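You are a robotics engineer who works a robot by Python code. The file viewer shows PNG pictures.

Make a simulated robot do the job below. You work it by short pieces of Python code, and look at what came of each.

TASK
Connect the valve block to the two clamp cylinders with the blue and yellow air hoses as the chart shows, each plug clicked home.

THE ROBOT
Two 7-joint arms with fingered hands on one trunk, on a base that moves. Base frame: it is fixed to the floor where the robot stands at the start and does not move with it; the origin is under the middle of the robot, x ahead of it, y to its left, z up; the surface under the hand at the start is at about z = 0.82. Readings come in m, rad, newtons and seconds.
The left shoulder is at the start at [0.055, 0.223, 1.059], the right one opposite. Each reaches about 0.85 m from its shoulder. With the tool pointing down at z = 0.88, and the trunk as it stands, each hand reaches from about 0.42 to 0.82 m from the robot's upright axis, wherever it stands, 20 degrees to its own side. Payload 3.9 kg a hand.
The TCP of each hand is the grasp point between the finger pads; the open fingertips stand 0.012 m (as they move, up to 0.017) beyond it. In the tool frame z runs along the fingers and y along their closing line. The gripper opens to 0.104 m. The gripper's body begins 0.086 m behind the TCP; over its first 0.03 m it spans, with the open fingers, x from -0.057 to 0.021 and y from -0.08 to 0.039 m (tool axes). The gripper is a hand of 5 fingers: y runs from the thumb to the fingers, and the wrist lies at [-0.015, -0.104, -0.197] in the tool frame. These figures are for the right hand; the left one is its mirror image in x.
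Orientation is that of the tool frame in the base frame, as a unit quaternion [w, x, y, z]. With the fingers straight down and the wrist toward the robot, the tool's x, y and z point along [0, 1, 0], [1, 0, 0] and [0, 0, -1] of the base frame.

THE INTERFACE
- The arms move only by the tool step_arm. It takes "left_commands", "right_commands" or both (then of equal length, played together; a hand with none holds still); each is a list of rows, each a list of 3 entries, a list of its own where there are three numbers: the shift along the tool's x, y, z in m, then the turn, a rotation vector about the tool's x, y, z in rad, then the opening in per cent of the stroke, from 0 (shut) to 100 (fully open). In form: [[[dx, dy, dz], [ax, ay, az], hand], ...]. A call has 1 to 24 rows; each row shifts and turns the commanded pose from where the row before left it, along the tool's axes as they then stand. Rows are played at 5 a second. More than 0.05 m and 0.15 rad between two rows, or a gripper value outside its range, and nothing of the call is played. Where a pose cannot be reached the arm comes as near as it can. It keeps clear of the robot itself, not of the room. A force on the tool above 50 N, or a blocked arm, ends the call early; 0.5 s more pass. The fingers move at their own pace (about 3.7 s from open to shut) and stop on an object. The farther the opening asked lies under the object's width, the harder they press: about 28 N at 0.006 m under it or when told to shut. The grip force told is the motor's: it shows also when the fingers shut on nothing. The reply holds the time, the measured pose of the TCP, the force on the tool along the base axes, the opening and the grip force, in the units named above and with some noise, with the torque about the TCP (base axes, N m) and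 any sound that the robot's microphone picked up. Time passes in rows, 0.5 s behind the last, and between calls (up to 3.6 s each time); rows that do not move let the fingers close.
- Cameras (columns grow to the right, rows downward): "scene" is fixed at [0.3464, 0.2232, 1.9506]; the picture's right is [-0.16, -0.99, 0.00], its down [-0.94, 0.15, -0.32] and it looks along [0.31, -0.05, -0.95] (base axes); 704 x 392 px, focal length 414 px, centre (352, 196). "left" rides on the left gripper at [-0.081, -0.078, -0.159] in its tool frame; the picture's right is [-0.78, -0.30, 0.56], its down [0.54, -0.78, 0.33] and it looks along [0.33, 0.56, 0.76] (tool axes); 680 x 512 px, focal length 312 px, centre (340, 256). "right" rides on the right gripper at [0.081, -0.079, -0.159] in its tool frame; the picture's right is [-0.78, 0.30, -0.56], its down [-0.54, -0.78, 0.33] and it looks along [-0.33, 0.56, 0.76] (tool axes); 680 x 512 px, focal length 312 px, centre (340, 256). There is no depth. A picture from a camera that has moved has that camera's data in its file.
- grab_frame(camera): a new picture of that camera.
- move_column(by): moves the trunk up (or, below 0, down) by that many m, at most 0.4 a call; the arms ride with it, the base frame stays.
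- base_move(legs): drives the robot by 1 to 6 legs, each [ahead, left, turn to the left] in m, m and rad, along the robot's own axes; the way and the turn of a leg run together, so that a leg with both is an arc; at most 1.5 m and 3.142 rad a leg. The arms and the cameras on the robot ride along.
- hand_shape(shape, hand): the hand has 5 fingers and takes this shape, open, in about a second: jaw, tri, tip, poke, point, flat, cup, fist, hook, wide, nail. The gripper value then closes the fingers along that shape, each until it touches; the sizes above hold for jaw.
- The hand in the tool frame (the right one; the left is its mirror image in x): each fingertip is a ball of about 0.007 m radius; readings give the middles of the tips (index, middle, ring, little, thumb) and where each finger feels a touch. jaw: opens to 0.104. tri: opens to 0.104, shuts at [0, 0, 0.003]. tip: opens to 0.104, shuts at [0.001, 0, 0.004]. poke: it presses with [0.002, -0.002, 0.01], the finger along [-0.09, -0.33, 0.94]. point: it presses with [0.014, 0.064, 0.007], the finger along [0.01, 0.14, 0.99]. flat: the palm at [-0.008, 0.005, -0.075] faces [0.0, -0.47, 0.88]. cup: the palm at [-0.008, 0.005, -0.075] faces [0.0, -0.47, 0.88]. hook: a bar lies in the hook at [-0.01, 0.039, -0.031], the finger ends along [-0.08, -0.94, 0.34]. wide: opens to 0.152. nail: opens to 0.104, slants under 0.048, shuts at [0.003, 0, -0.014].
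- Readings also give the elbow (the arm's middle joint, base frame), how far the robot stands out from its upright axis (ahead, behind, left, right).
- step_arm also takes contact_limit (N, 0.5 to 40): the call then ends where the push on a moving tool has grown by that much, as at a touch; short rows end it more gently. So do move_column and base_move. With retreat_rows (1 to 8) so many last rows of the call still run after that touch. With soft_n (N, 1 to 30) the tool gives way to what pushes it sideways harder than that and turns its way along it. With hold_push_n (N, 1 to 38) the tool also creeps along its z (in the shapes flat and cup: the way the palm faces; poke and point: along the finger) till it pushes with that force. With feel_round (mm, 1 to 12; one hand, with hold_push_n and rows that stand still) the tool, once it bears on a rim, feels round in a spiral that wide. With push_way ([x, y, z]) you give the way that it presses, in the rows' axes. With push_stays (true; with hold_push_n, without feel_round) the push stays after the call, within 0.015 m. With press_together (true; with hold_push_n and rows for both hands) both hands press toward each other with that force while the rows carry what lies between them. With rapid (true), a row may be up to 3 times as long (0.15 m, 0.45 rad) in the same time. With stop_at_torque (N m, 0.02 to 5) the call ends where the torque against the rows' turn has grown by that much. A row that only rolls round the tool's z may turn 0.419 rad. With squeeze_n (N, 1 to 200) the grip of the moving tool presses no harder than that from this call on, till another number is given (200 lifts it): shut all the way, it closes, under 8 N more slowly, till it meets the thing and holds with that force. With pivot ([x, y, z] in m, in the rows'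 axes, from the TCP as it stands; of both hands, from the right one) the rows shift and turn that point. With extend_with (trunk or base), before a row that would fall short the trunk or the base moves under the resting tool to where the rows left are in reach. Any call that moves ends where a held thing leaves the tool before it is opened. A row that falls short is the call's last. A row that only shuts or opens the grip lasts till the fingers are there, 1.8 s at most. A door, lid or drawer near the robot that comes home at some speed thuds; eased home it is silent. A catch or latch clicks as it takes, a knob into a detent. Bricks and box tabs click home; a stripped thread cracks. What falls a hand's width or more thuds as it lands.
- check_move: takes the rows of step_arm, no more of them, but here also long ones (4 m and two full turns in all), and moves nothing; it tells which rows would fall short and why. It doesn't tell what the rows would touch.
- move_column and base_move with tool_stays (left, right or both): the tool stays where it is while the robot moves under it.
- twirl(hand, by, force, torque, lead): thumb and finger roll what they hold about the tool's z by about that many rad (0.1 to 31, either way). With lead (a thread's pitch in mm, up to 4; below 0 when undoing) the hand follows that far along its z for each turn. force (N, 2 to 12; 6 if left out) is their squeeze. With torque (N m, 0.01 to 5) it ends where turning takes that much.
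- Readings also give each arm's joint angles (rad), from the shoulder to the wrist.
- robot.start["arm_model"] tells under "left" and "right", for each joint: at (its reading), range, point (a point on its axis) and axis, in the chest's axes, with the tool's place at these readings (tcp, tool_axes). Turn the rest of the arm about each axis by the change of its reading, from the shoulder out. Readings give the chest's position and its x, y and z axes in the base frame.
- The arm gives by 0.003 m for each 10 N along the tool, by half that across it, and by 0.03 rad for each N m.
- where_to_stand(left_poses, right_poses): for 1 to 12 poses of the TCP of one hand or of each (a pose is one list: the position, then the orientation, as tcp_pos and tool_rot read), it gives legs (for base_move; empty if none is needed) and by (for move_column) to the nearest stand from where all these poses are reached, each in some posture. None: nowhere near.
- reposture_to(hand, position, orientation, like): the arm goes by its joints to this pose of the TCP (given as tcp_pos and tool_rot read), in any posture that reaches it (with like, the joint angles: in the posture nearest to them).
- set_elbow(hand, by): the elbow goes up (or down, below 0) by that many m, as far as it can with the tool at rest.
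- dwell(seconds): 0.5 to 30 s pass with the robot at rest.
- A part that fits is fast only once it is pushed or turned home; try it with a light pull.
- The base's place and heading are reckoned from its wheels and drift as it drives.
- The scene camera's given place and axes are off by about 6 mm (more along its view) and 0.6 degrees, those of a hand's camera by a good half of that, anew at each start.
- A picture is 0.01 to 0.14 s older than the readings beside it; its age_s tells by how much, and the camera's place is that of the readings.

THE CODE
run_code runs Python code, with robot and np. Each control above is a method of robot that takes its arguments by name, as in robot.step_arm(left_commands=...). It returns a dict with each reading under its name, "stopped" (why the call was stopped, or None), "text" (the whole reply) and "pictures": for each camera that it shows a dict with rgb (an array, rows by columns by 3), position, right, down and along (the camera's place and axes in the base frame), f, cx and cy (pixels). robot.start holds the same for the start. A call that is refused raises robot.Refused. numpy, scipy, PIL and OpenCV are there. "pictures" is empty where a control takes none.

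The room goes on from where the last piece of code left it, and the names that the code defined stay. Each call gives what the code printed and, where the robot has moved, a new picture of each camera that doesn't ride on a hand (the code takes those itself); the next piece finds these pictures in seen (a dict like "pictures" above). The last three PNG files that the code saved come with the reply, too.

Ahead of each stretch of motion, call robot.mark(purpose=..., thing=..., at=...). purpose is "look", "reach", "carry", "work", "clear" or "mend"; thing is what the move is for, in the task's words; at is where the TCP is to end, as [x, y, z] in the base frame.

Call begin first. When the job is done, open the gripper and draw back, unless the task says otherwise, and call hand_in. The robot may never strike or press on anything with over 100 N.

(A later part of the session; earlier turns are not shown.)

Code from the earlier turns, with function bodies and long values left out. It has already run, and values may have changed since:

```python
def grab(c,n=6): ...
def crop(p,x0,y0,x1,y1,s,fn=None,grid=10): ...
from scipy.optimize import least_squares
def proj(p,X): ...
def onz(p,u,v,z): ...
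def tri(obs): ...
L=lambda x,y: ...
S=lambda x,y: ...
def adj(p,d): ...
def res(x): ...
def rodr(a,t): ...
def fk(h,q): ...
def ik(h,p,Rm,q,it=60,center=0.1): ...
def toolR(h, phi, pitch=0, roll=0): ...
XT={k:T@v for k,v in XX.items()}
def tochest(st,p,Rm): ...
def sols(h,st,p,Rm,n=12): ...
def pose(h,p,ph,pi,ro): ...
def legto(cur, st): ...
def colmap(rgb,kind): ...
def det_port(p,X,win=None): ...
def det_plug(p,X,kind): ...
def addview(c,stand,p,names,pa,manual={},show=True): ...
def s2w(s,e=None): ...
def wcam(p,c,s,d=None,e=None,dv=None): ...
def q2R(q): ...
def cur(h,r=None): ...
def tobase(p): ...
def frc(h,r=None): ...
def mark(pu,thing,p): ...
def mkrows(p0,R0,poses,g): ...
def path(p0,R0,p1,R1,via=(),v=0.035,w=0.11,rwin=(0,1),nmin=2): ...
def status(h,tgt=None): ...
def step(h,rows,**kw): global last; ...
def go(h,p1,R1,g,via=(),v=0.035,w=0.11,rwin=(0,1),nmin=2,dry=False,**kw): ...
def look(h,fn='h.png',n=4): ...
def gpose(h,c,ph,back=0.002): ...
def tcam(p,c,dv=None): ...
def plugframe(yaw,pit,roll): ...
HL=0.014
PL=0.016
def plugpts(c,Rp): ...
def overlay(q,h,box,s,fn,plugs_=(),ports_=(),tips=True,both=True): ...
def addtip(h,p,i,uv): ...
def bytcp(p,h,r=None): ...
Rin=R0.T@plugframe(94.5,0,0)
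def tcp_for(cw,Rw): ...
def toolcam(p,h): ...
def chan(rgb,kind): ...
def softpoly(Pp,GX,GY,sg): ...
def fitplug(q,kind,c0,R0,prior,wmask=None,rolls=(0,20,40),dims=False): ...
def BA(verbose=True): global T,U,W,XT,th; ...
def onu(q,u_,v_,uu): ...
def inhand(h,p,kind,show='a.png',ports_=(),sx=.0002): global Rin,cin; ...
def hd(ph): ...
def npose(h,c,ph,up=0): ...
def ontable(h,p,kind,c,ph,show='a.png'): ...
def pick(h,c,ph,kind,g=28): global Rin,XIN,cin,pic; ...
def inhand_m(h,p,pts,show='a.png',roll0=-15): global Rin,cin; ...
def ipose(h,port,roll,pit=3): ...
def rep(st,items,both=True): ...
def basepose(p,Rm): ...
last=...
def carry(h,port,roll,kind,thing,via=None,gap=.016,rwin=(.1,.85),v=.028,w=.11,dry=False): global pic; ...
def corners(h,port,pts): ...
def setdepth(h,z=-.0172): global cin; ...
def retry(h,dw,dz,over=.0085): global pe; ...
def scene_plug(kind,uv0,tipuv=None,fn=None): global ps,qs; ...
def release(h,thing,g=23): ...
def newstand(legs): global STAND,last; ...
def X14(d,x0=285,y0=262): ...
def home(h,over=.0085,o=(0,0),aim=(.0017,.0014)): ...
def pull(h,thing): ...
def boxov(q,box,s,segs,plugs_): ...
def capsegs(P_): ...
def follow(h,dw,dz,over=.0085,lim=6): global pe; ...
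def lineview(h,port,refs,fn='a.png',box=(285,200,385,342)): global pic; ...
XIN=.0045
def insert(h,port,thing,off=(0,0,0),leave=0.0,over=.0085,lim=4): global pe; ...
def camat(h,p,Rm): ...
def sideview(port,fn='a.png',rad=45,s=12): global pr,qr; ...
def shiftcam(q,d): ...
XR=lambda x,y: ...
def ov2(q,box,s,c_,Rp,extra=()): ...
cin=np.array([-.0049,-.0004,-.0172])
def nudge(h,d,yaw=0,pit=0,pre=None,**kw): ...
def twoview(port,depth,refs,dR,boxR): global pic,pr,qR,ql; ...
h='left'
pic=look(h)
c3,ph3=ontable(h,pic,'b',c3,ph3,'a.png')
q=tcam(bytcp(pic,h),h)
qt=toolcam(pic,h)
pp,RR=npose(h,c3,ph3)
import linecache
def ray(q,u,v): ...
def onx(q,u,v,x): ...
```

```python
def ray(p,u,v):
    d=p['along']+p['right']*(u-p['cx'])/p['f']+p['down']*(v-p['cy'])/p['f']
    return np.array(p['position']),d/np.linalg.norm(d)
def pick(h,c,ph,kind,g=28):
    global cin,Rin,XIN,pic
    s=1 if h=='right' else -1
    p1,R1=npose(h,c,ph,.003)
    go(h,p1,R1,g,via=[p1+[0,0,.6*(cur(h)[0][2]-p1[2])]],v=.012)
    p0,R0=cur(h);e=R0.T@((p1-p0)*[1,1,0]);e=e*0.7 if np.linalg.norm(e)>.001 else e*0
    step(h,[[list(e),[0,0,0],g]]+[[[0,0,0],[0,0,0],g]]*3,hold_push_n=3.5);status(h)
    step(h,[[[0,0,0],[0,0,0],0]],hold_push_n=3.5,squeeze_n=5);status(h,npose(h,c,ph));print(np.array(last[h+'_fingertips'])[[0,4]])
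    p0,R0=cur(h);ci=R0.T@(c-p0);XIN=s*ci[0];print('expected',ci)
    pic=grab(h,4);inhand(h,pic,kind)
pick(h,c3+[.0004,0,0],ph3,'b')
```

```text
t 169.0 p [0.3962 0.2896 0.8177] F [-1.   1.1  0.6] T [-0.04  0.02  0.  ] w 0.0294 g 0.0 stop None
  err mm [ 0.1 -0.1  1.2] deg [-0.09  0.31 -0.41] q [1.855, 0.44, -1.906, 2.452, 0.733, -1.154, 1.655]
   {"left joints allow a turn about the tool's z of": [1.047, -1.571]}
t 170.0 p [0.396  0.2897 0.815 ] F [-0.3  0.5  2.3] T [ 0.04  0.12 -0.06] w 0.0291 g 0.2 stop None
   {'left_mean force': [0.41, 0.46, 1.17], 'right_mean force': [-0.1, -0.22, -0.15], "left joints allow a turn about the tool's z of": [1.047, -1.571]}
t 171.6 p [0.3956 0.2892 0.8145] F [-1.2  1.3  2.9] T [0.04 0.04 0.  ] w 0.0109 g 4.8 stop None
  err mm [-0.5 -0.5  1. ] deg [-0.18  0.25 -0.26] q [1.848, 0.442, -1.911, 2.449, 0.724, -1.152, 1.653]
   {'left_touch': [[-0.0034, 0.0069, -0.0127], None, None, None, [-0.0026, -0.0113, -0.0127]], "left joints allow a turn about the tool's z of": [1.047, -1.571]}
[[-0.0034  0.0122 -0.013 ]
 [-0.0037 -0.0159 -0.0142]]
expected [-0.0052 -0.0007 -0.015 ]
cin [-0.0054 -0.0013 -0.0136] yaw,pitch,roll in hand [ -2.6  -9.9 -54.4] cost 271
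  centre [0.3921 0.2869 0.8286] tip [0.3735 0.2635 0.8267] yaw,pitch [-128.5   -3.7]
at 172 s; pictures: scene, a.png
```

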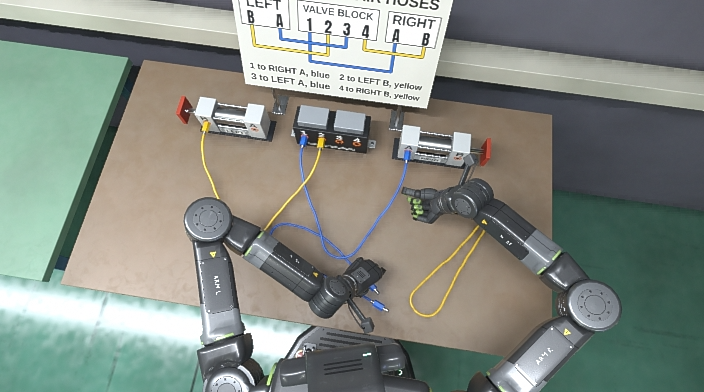

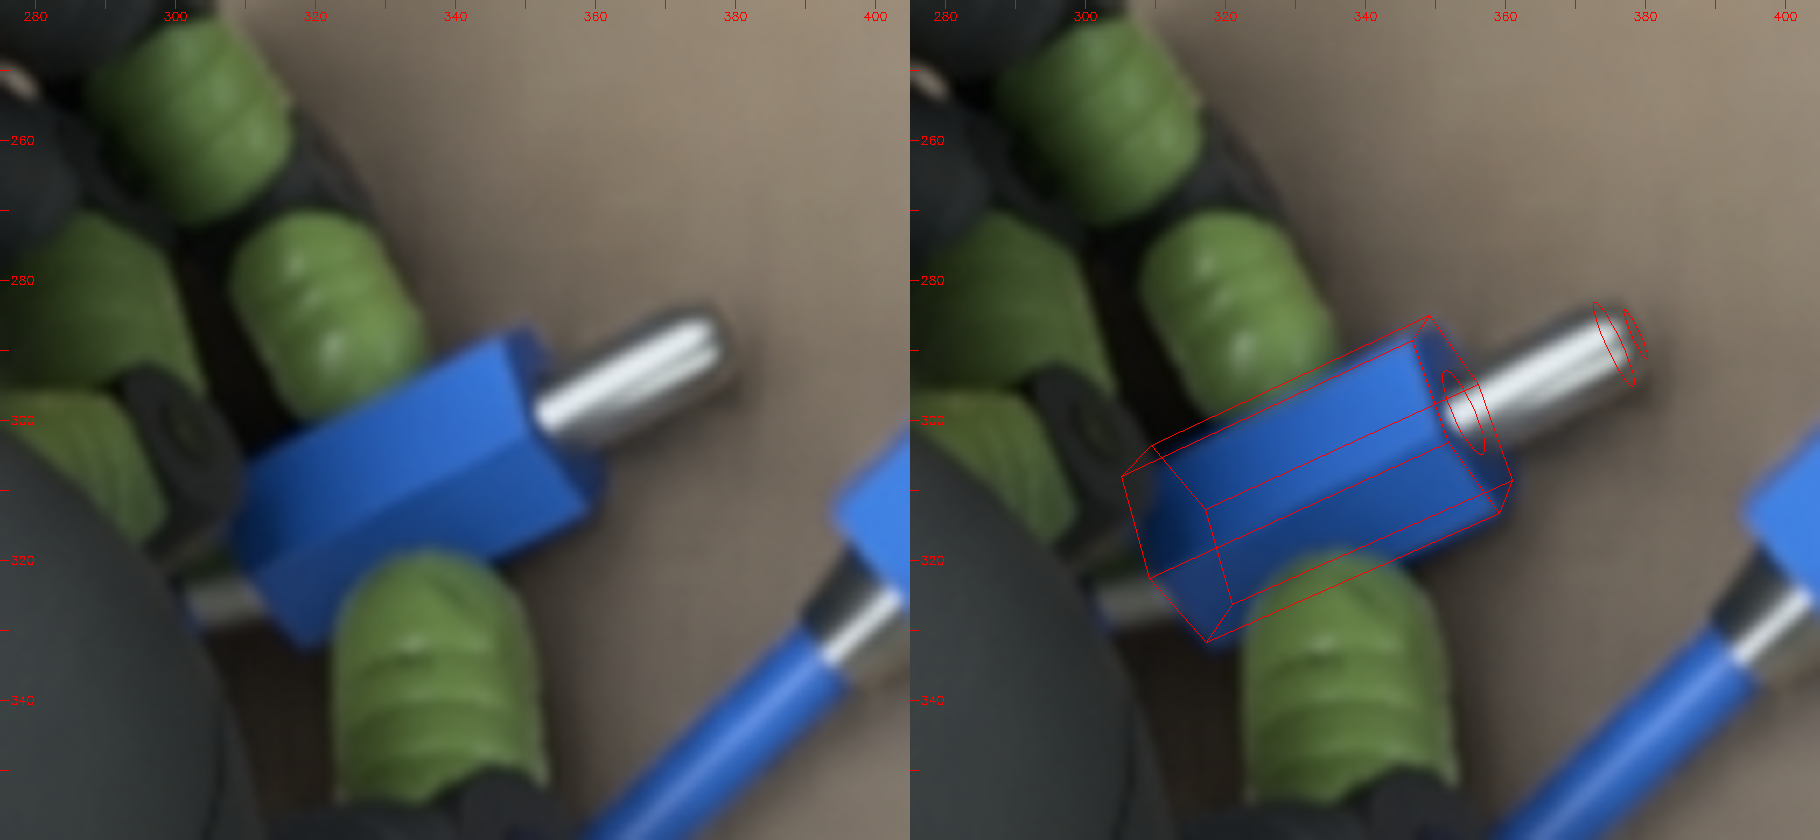

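```python
p0,R0=cur(h);R1=toolR(h,-55,4,0);p1=np.array([.365,.305,.875])
poses=[(p0+[0,0,.005],R0)]+path(p0+[0,0,.005],R0,p1,R1,[p0+[0,0,.025],p0+[-.005,.003,.042]],.012,.12,(.15,1))
rows=mkrows(p0-[0,0,.0015],R0,poses,0);ck=robot.check_move(left_commands=rows)['text'];print(len(rows),ck)
if 'every row' in ck:
    mark('carry','second blue hose plug to LEFT A',ipose(h,'LA',10)[0]-[.036,0,0])
    step(h,rows,squeeze_n=14);status(h,(p1,R1))
    pic=look(h);ps=grab('scene',4);qs=tcam(ps,'scene');crop(ps,170,90,470,360,4,'b.png');crop(pic,285,262,395,342,10,'a.png')
```

```text
14 every row is in reach
left fingertips at the last pose, as now bent (base frame): [[0.442, 0.171, 0.888], [0.423, 0.18, 0.926], [0.415, 0.196, 0.932], [0.411, 0.207, 0.938], [0.415, 0.164, 0.889]]
t 174.9 p [0.3651 0.304  0.8755] F [0.1 0.3 0.2] T [-0.05  0.    0.01] w 0.0085 g 14.2 stop None
  err mm [ 0.1 -1.   0.5] deg [ 0.17 -0.19  0.2 ] q [2.046, -0.056, -1.695, 2.307, 1.529, -1.881, 2.951]
   {'left_touch': [[-0.001, 0.0064, -0.0076], None, None, None, [-0.0031, -0.0083, -0.0084]], "left joints allow a turn about the tool's z of": [0.524, 0.0]}
at 175 s; pictures: scene, h.png, b.png, a.png
```

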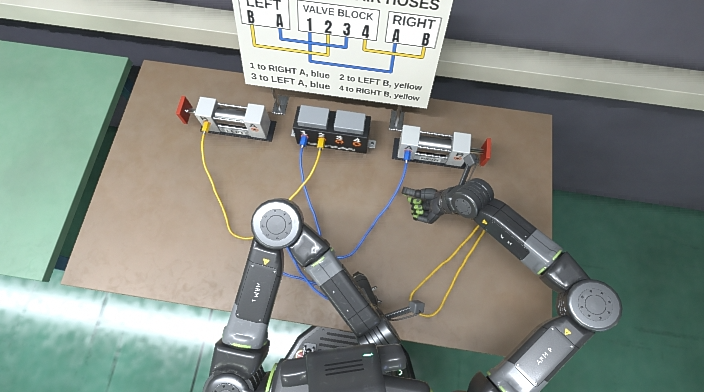

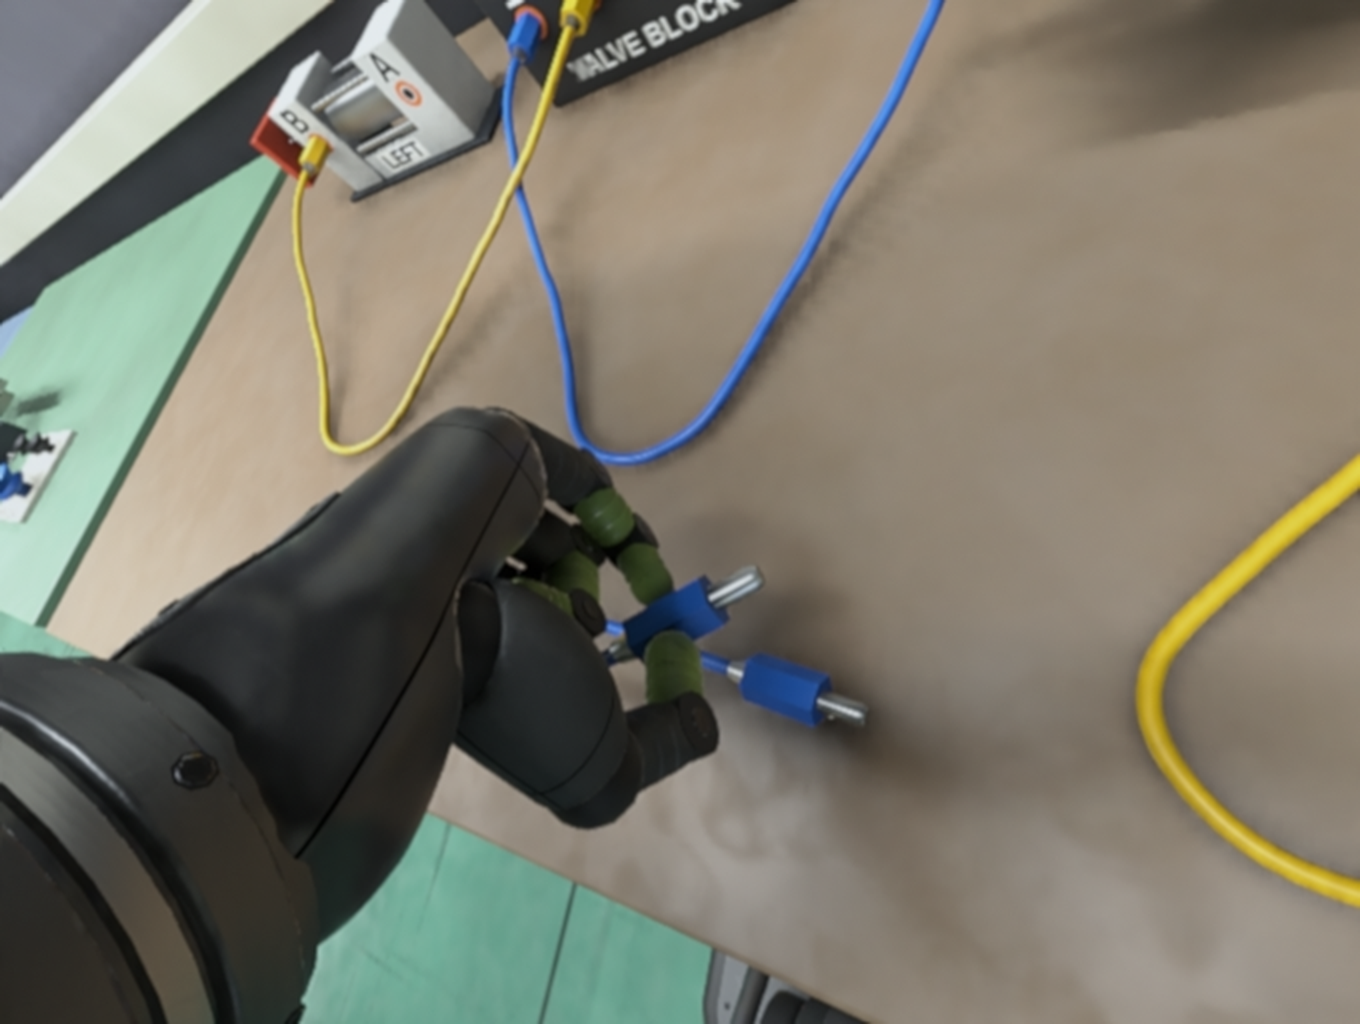

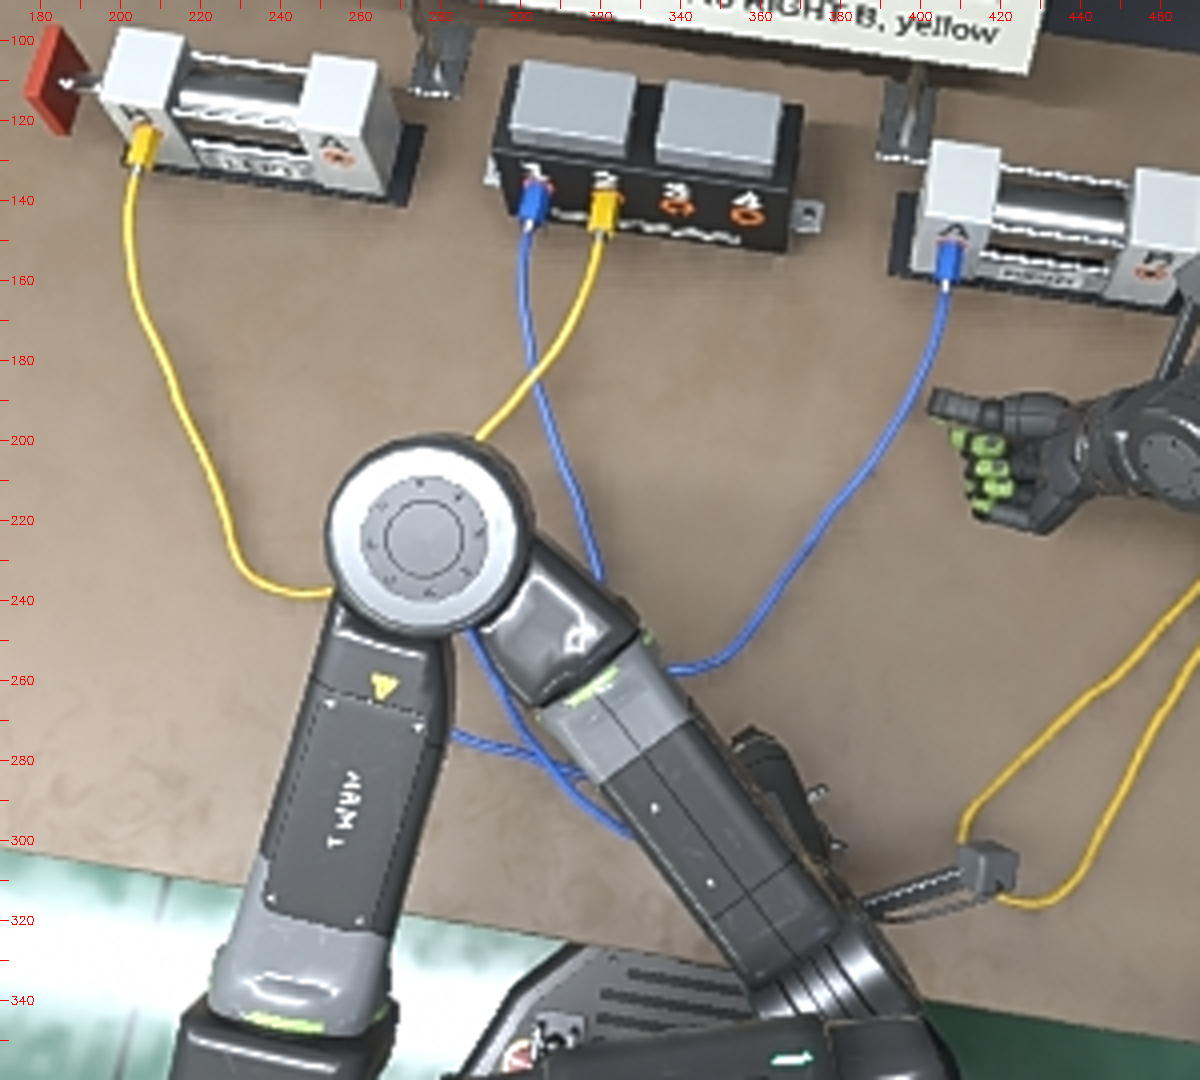

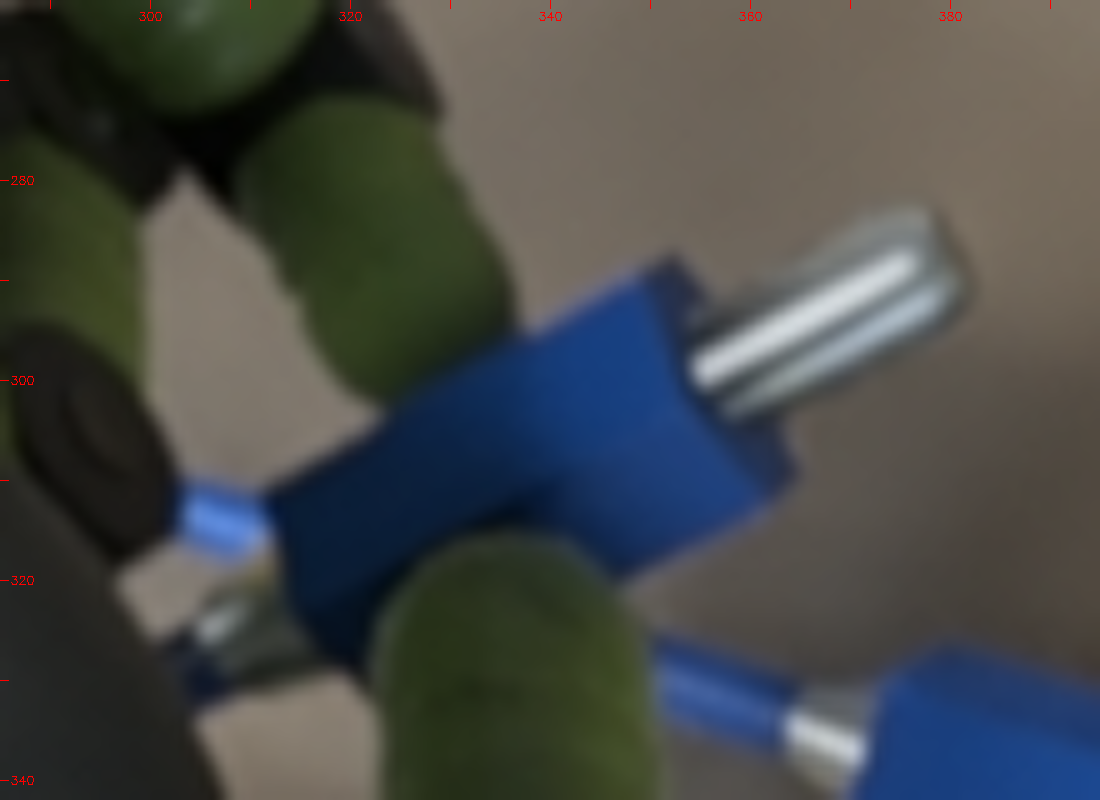

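```python
print(np.array(last['left_fingertips'])[[0,4]])
pic=grab(h,8);pg=dict(pic);pg['rgb']=(255*(pic['rgb']/255.)**.6).astype(np.uint8);crop(pg,285,262,395,342,14,'b.png')
inhand(h,pic,'b')
print(robot.start['arm_model']['left']['range'])
```

```text
[[-0.0027  0.0109 -0.0129]
 [-0.0039 -0.0151 -0.0152]]
cin [-0.0055 -0.0013 -0.0145] yaw,pitch,roll in hand [  0.4 -14.7  22.2] cost 1064
  centre [0.3666 0.2995 0.8904] tip [0.3838 0.2755 0.8848] yaw,pitch [-54.4 -10.7]
[[-1.15192, 2.96706], [-0.40143, 2.56563], [-2.56563, 2.56563], [0.03491, 2.51327], [-2.86234, 2.86234], [-2.00713, 2.00713], [-3.00197, 3.00197]]
at 175 s; pictures: b.png, a.png
```

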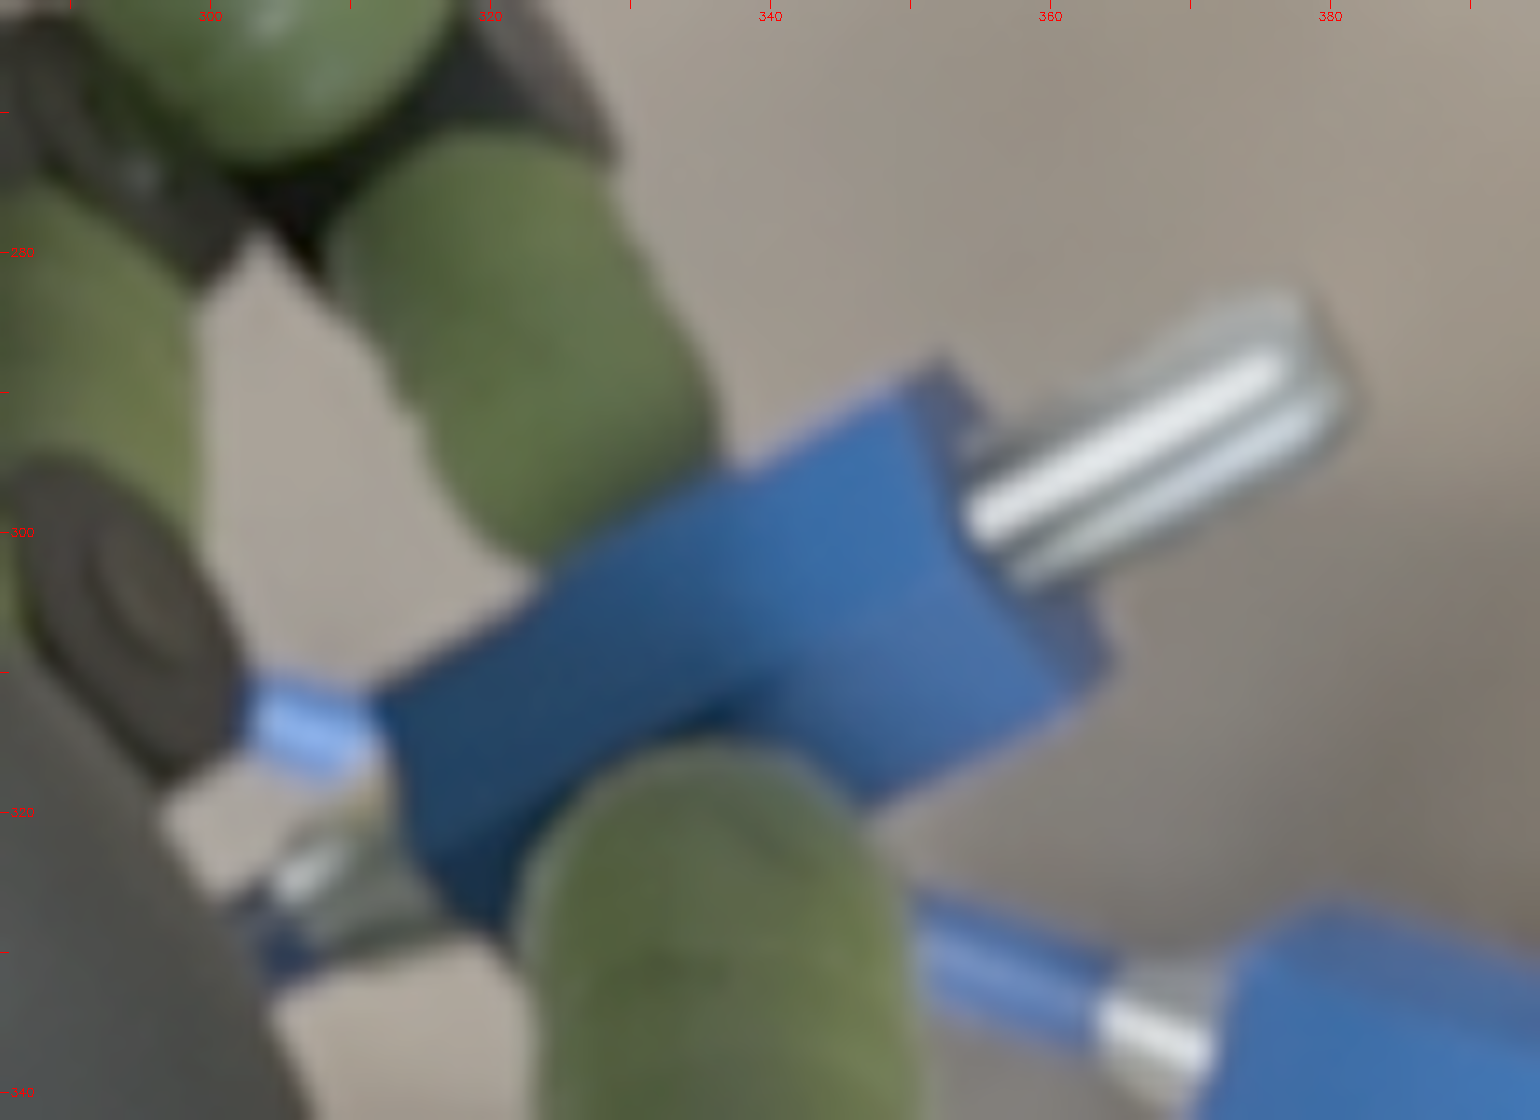

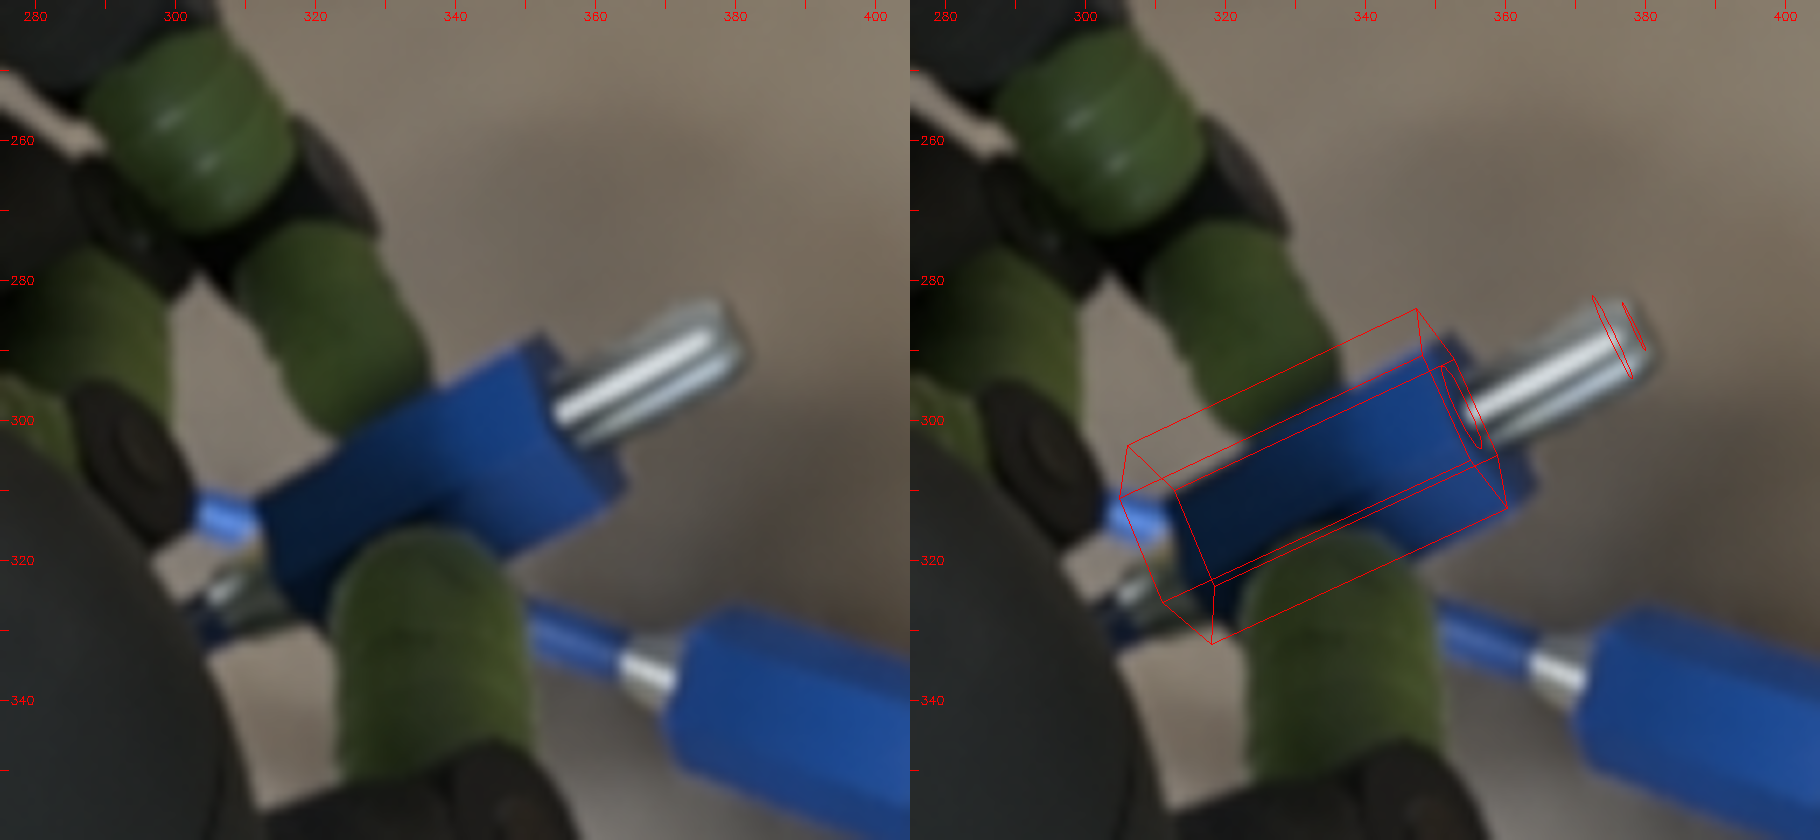

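```python
def inhand_m(h,p,pts,show='a.png',roll0=-15,y0=-.0008,sy=.0007,z0=-.0168,sz=.001):
    global cin,Rin
    s=1 if h=='right' else -1;q=toolcam(p,h);Rn=np.diag([s,-s,-1.])
    idx=dict(D=0,C=1,B=2,A=3,F=4,E=5) if s==1 else dict(D=3,C=2,B=1,A=0,F=5,E=4)
    def res(x):
        c=x[:3]*1e-3;Rp=Rn@plugframe(*x[3:]);f,b=plugpts(c,Rp);r=[]
        for k,uv in pts.items():
            X=c+Rp[:,0]*(HL+PL) if k=='tip' else (f if k.isupper() else b)[idx[k.upper()]]
            r+=list((proj(q,X)-uv)/.5)
        return r+[(c[1]-y0)/sy,(c[0]-s*XIN)/.001,(c[2]-z0)/sz]
    so=least_squares(res,[s*XIN*1e3,-1,-17,0,-4,s*roll0]);cin=so.x[:3]*1e-3;Rin=Rn@plugframe(*so.x[3:])
    print('cin',cin,'ypr',np.round(so.x[3:],1),'sd',np.round(np.sqrt(np.diag(np.linalg.inv(so.jac.T@so.jac))),1),'cost',round(so.cost,1))
    p0,R0=cur(h);ax=R0@Rin[:,0];print('  centre',p0+R0@cin,'tip',p0+R0@cin+ax*(HL+PL),'yaw,pitch',np.round(np.degrees([np.arctan2(ax[1],ax[0]),np.arcsin(ax[2])]),1))
    if show: overlay(tcam(bytcp(p,h),h),h,(290,260,390,340),7,show,[(p0+R0@cin,R0@Rin)],tips=False,both=False)
    Rin=Rn@plugframe(so.x[3],so.x[4],0)
inhand_m(h,pic,X14(dict(A=(940,352),B=(893,388),C=(965,555),D=(1070,703),E=(1118,660),b=(378,700),c=(412,858),tip=(1330,340))),y0=-.0018,sy=.001,z0=-.015,sz=.003)
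p0,R0=cur(h);R1=toolR(h,0,3.5,10);p1=XT['LA']-[HL+PL+.016,0,0]-R1@cin
poses=path(p0,R0,p1,R1,[[.42,.32,.93],[.53,.43,.99],[.60,.62,.98],p1+[-.045,0,.006]],.035,.11,(.1,.85))
rows=mkrows(p0,R0,poses,0);print(len(rows),robot.check_move(left_commands=rows)['text'])
for p_,R_ in poses: print(np.round(p_,3),round(np.degrees(np.arctan2(-R_[1,0],-R_[0,0]))))
```

```text
cin [-0.0046 -0.0007 -0.007 ] ypr [ 1.3 -5.4 -2.5] sd [0.4 0.5 0.8 0.7 1.1 1.3] cost 14.8
  centre [0.3669 0.3002 0.8828] tip [0.3848 0.2761 0.8821] yaw,pitch [-53.5  -1.4]
19 every row is in reach
left fingertips at the last pose, as now bent (base frame): [[0.894, 0.421, 0.884], [0.88, 0.421, 0.931], [0.863, 0.424, 0.936], [0.851, 0.428, 0.942], [0.886, 0.397, 0.89]]
[0.375 0.307 0.885] -55
[0.394 0.316 0.902] -55
[0.418 0.33  0.921] -54
[0.441 0.349 0.937] -51
[0.463 0.37  0.95 ] -47
[0.485 0.394 0.961] -43
[0.505 0.42  0.97 ] -38
[0.523 0.448 0.976] -33
[0.54  0.477 0.98 ] -27
[0.556 0.507 0.981] -22
[0.571 0.538 0.978] -17
[0.586 0.567 0.972] -12
[0.602 0.595 0.961] -8
[0.618 0.62  0.945] -4
[0.637 0.642 0.927] -1
[0.658 0.659 0.907] 1
[0.682 0.673 0.888] 1
[0.706 0.679 0.876] 1
[0.719 0.68  0.873] 1
at 175 s; pictures: scene, a.png
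```

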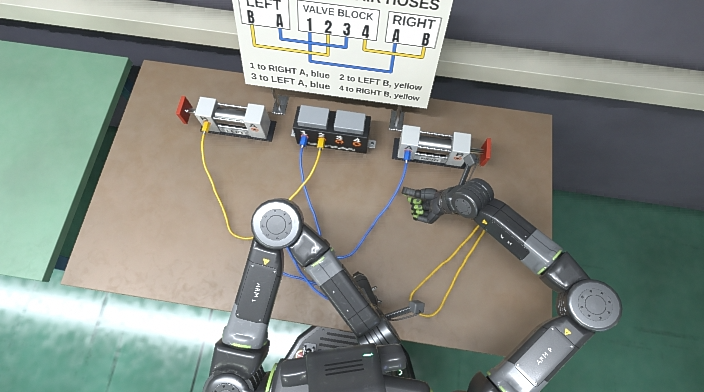

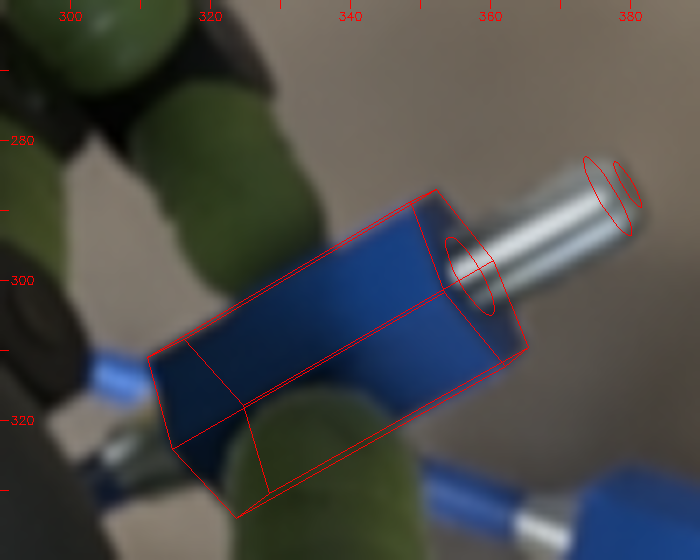

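```python
q=tcam(bytcp(pic,h),h)
for n,(u_,v_,z_) in dict(b4c=(785,690,.830),b4tip=(866,714,.83),b4h=(610,627,.828),l1=(625,459,.825),l2=(700,425,.825),l3=(760,330,.826),y1=(1150,690,.825),y2=(1200,600,.825)).items():
    print(n,onz(q,u_/2,v_/2,z_))
for uv in [(284,273),(300,277),(316,283),(288,248)]: print(uv,onz(qs,*uv,.825))
cs=np.array([.43,.275,.83]);pp,RR=npose(h,cs,-78,.008)
for n,x in dict(thumbk=[0,-.046,-.02],indexk=[0,.04,-.02]).items(): print(n,pp+RR@x)
go(h,pp,RR,0,via=[[.40,.29,.875],pp+[0,0,.025]],v=.02,rwin=(0,.85),dry=True)
```

```text
b4c [0.3567 0.2832 0.83  ]
b4tip [0.3544 0.2541 0.83  ]
b4h [0.3683 0.3687 0.828 ]
l1 [0.4515 0.3895 0.825 ]
l2 [0.4686 0.35   0.825 ]
l3 [0.518  0.3288 0.826 ]
y1 [0.3769 0.1794 0.825 ]
y2 [0.404  0.1683 0.825 ]
(284, 273) [0.3888 0.5249 0.825 ]
(300, 277) [0.3849 0.4804 0.825 ]
(316, 283) [0.3759 0.4352 0.825 ]
(288, 248) [0.457 0.528 0.825]
thumbk [0.3844 0.2718 0.8406]
indexk [0.4685 0.2897 0.8421]
7 every row is in reach
left fingertips at the last pose, as now bent (base frame): [[0.494, 0.123, 0.834], [0.482, 0.14, 0.879], [0.482, 0.158, 0.883], [0.482, 0.17, 0.888], [0.468, 0.126, 0.836]]
at 175 s; pictures: scene
```

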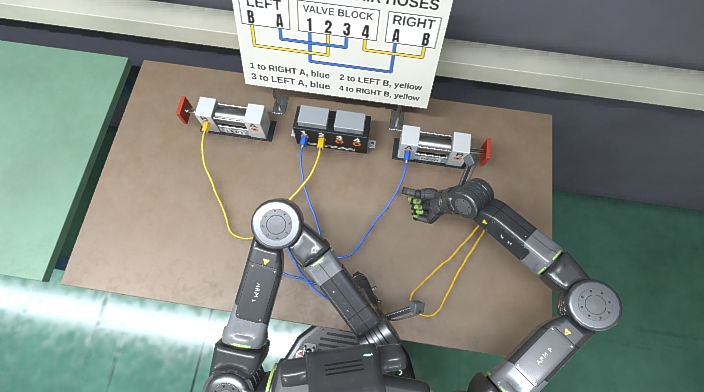

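```python
cs=np.array([.445,.267,.83]);pp,RR=npose(h,cs,-76,.008)
mark('mend','second blue hose plug: it slid in the fingers, seat the grip on the table',npose(h,cs,-76)[0])
go(h,pp,RR,0,via=[[.41,.285,.875],pp+[0,0,.025],pp+[0,0,.008]],v=.02,rwin=(0,.85),nmin=8)
print(np.array(last['left_fingertips'])[[0,4]])
pic=look(h);ps=grab('scene',4);qs=tcam(ps,'scene');crop(ps,170,90,470,360,4,'b.png')
```

```text
t 177.0 p [0.4446 0.2716 0.8214] F [-0.4  0.1 -0.4] T [ 0.01 -0.02 -0.04] w 0.0084 g 13.7 stop None
  err mm [-0.4  0.2 -0.1] deg [0.01 0.1  0.1 ] q [1.986, 0.051, -1.92, 2.197, 1.07, -1.583, 2.482]
   {'left_touch': [[-0.0015, 0.0062, -0.0075], None, None, None, [-0.0024, -0.0096, -0.0093]], "left joints allow a turn about the tool's z of": [3.84, -0.698]}
[[-0.0027  0.0109 -0.0129]
 [-0.0039 -0.0151 -0.0152]]
at 177 s; pictures: scene, h.png, b.png
```

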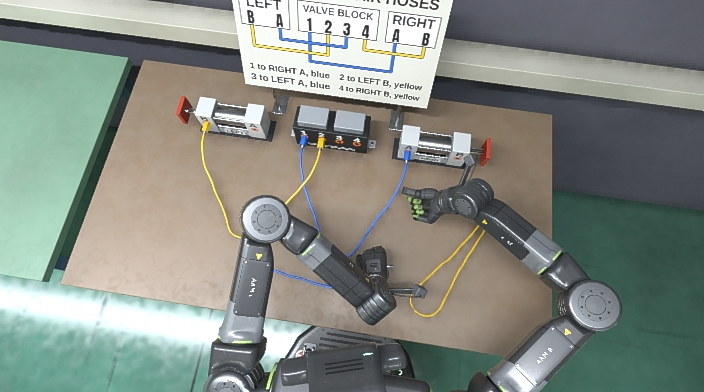

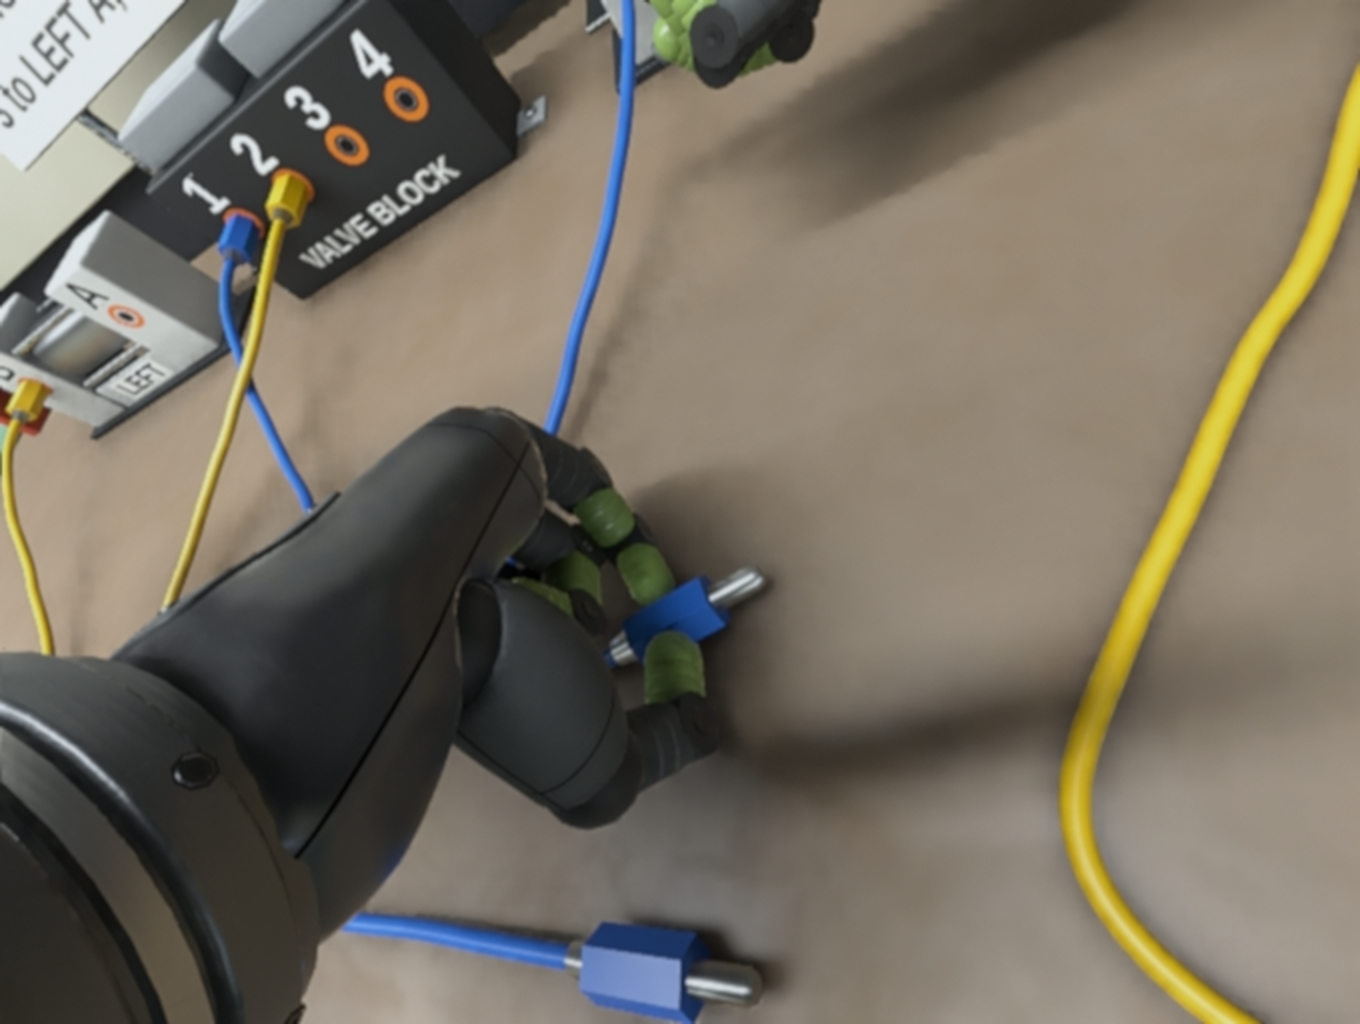

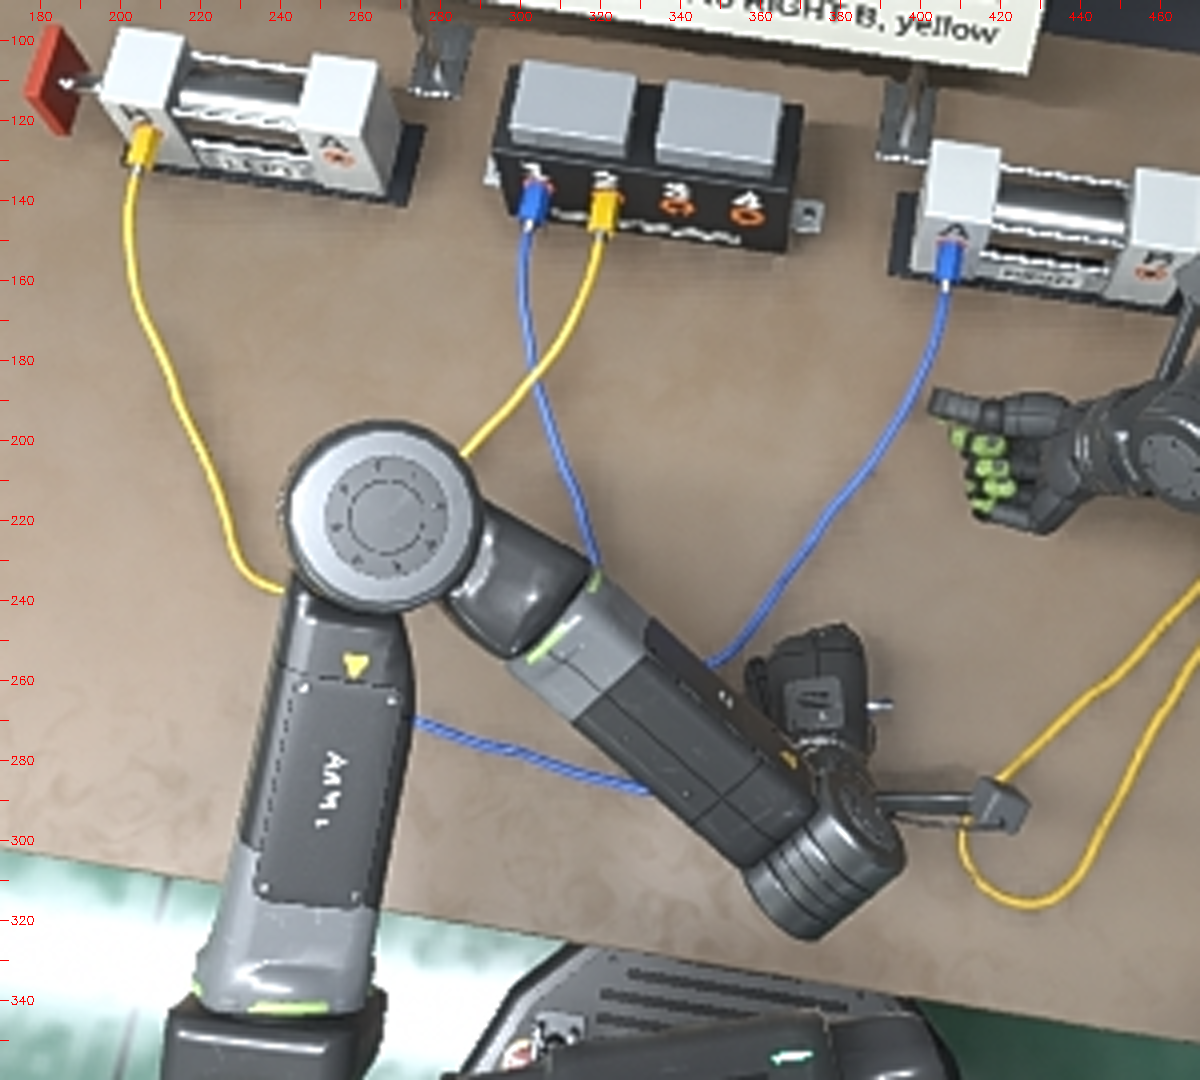

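```python
p0,R0=cur(h);dn=list(R0.T@[0,0,-.002])
step(h,[[dn,[0,0,0],0],[dn,[0,0,0],23]]+[[[0,0,0],[0,0,0],23]]*5,hold_push_n=3.5);status(h,npose(h,cs,-76));print(np.array(last['left_fingertips'])[[0,4]])
pic=look(h);c3,ph3=ontable(h,pic,'b',cs,-76,'a.png');p0,R0=cur(h);print(R0.T@(c3-p0))
```

```text
t 179.0 p [0.4446 0.2717 0.8145] F [ 0.2  0.3 -0.1] T [0.03 0.02 0.02] w 0.0242 g 0.1 stop None
  err mm [-0.4  0.3  1. ] deg [0.12 0.3  0.09] q [1.974, 0.047, -1.932, 2.196, 1.056, -1.583, 2.489]
   {'left_mean force': [-0.16, 0.1, 1.22], 'right_mean force': [0.12, 0.0, -0.08], "left joints allow a turn about the tool's z of": [4.014, -0.698]}
[[-0.0015  0.0197 -0.0142]
 [-0.002  -0.0202 -0.015 ]]
plug [0.4414 0.2637 0.83  ] moved [-3.6 -3.3 -0. ] yaw -89.5 roll 1.1 cost 115
[-0.0085 -0.0049 -0.0148]
at 179 s; pictures: scene, h.png, a.png
```

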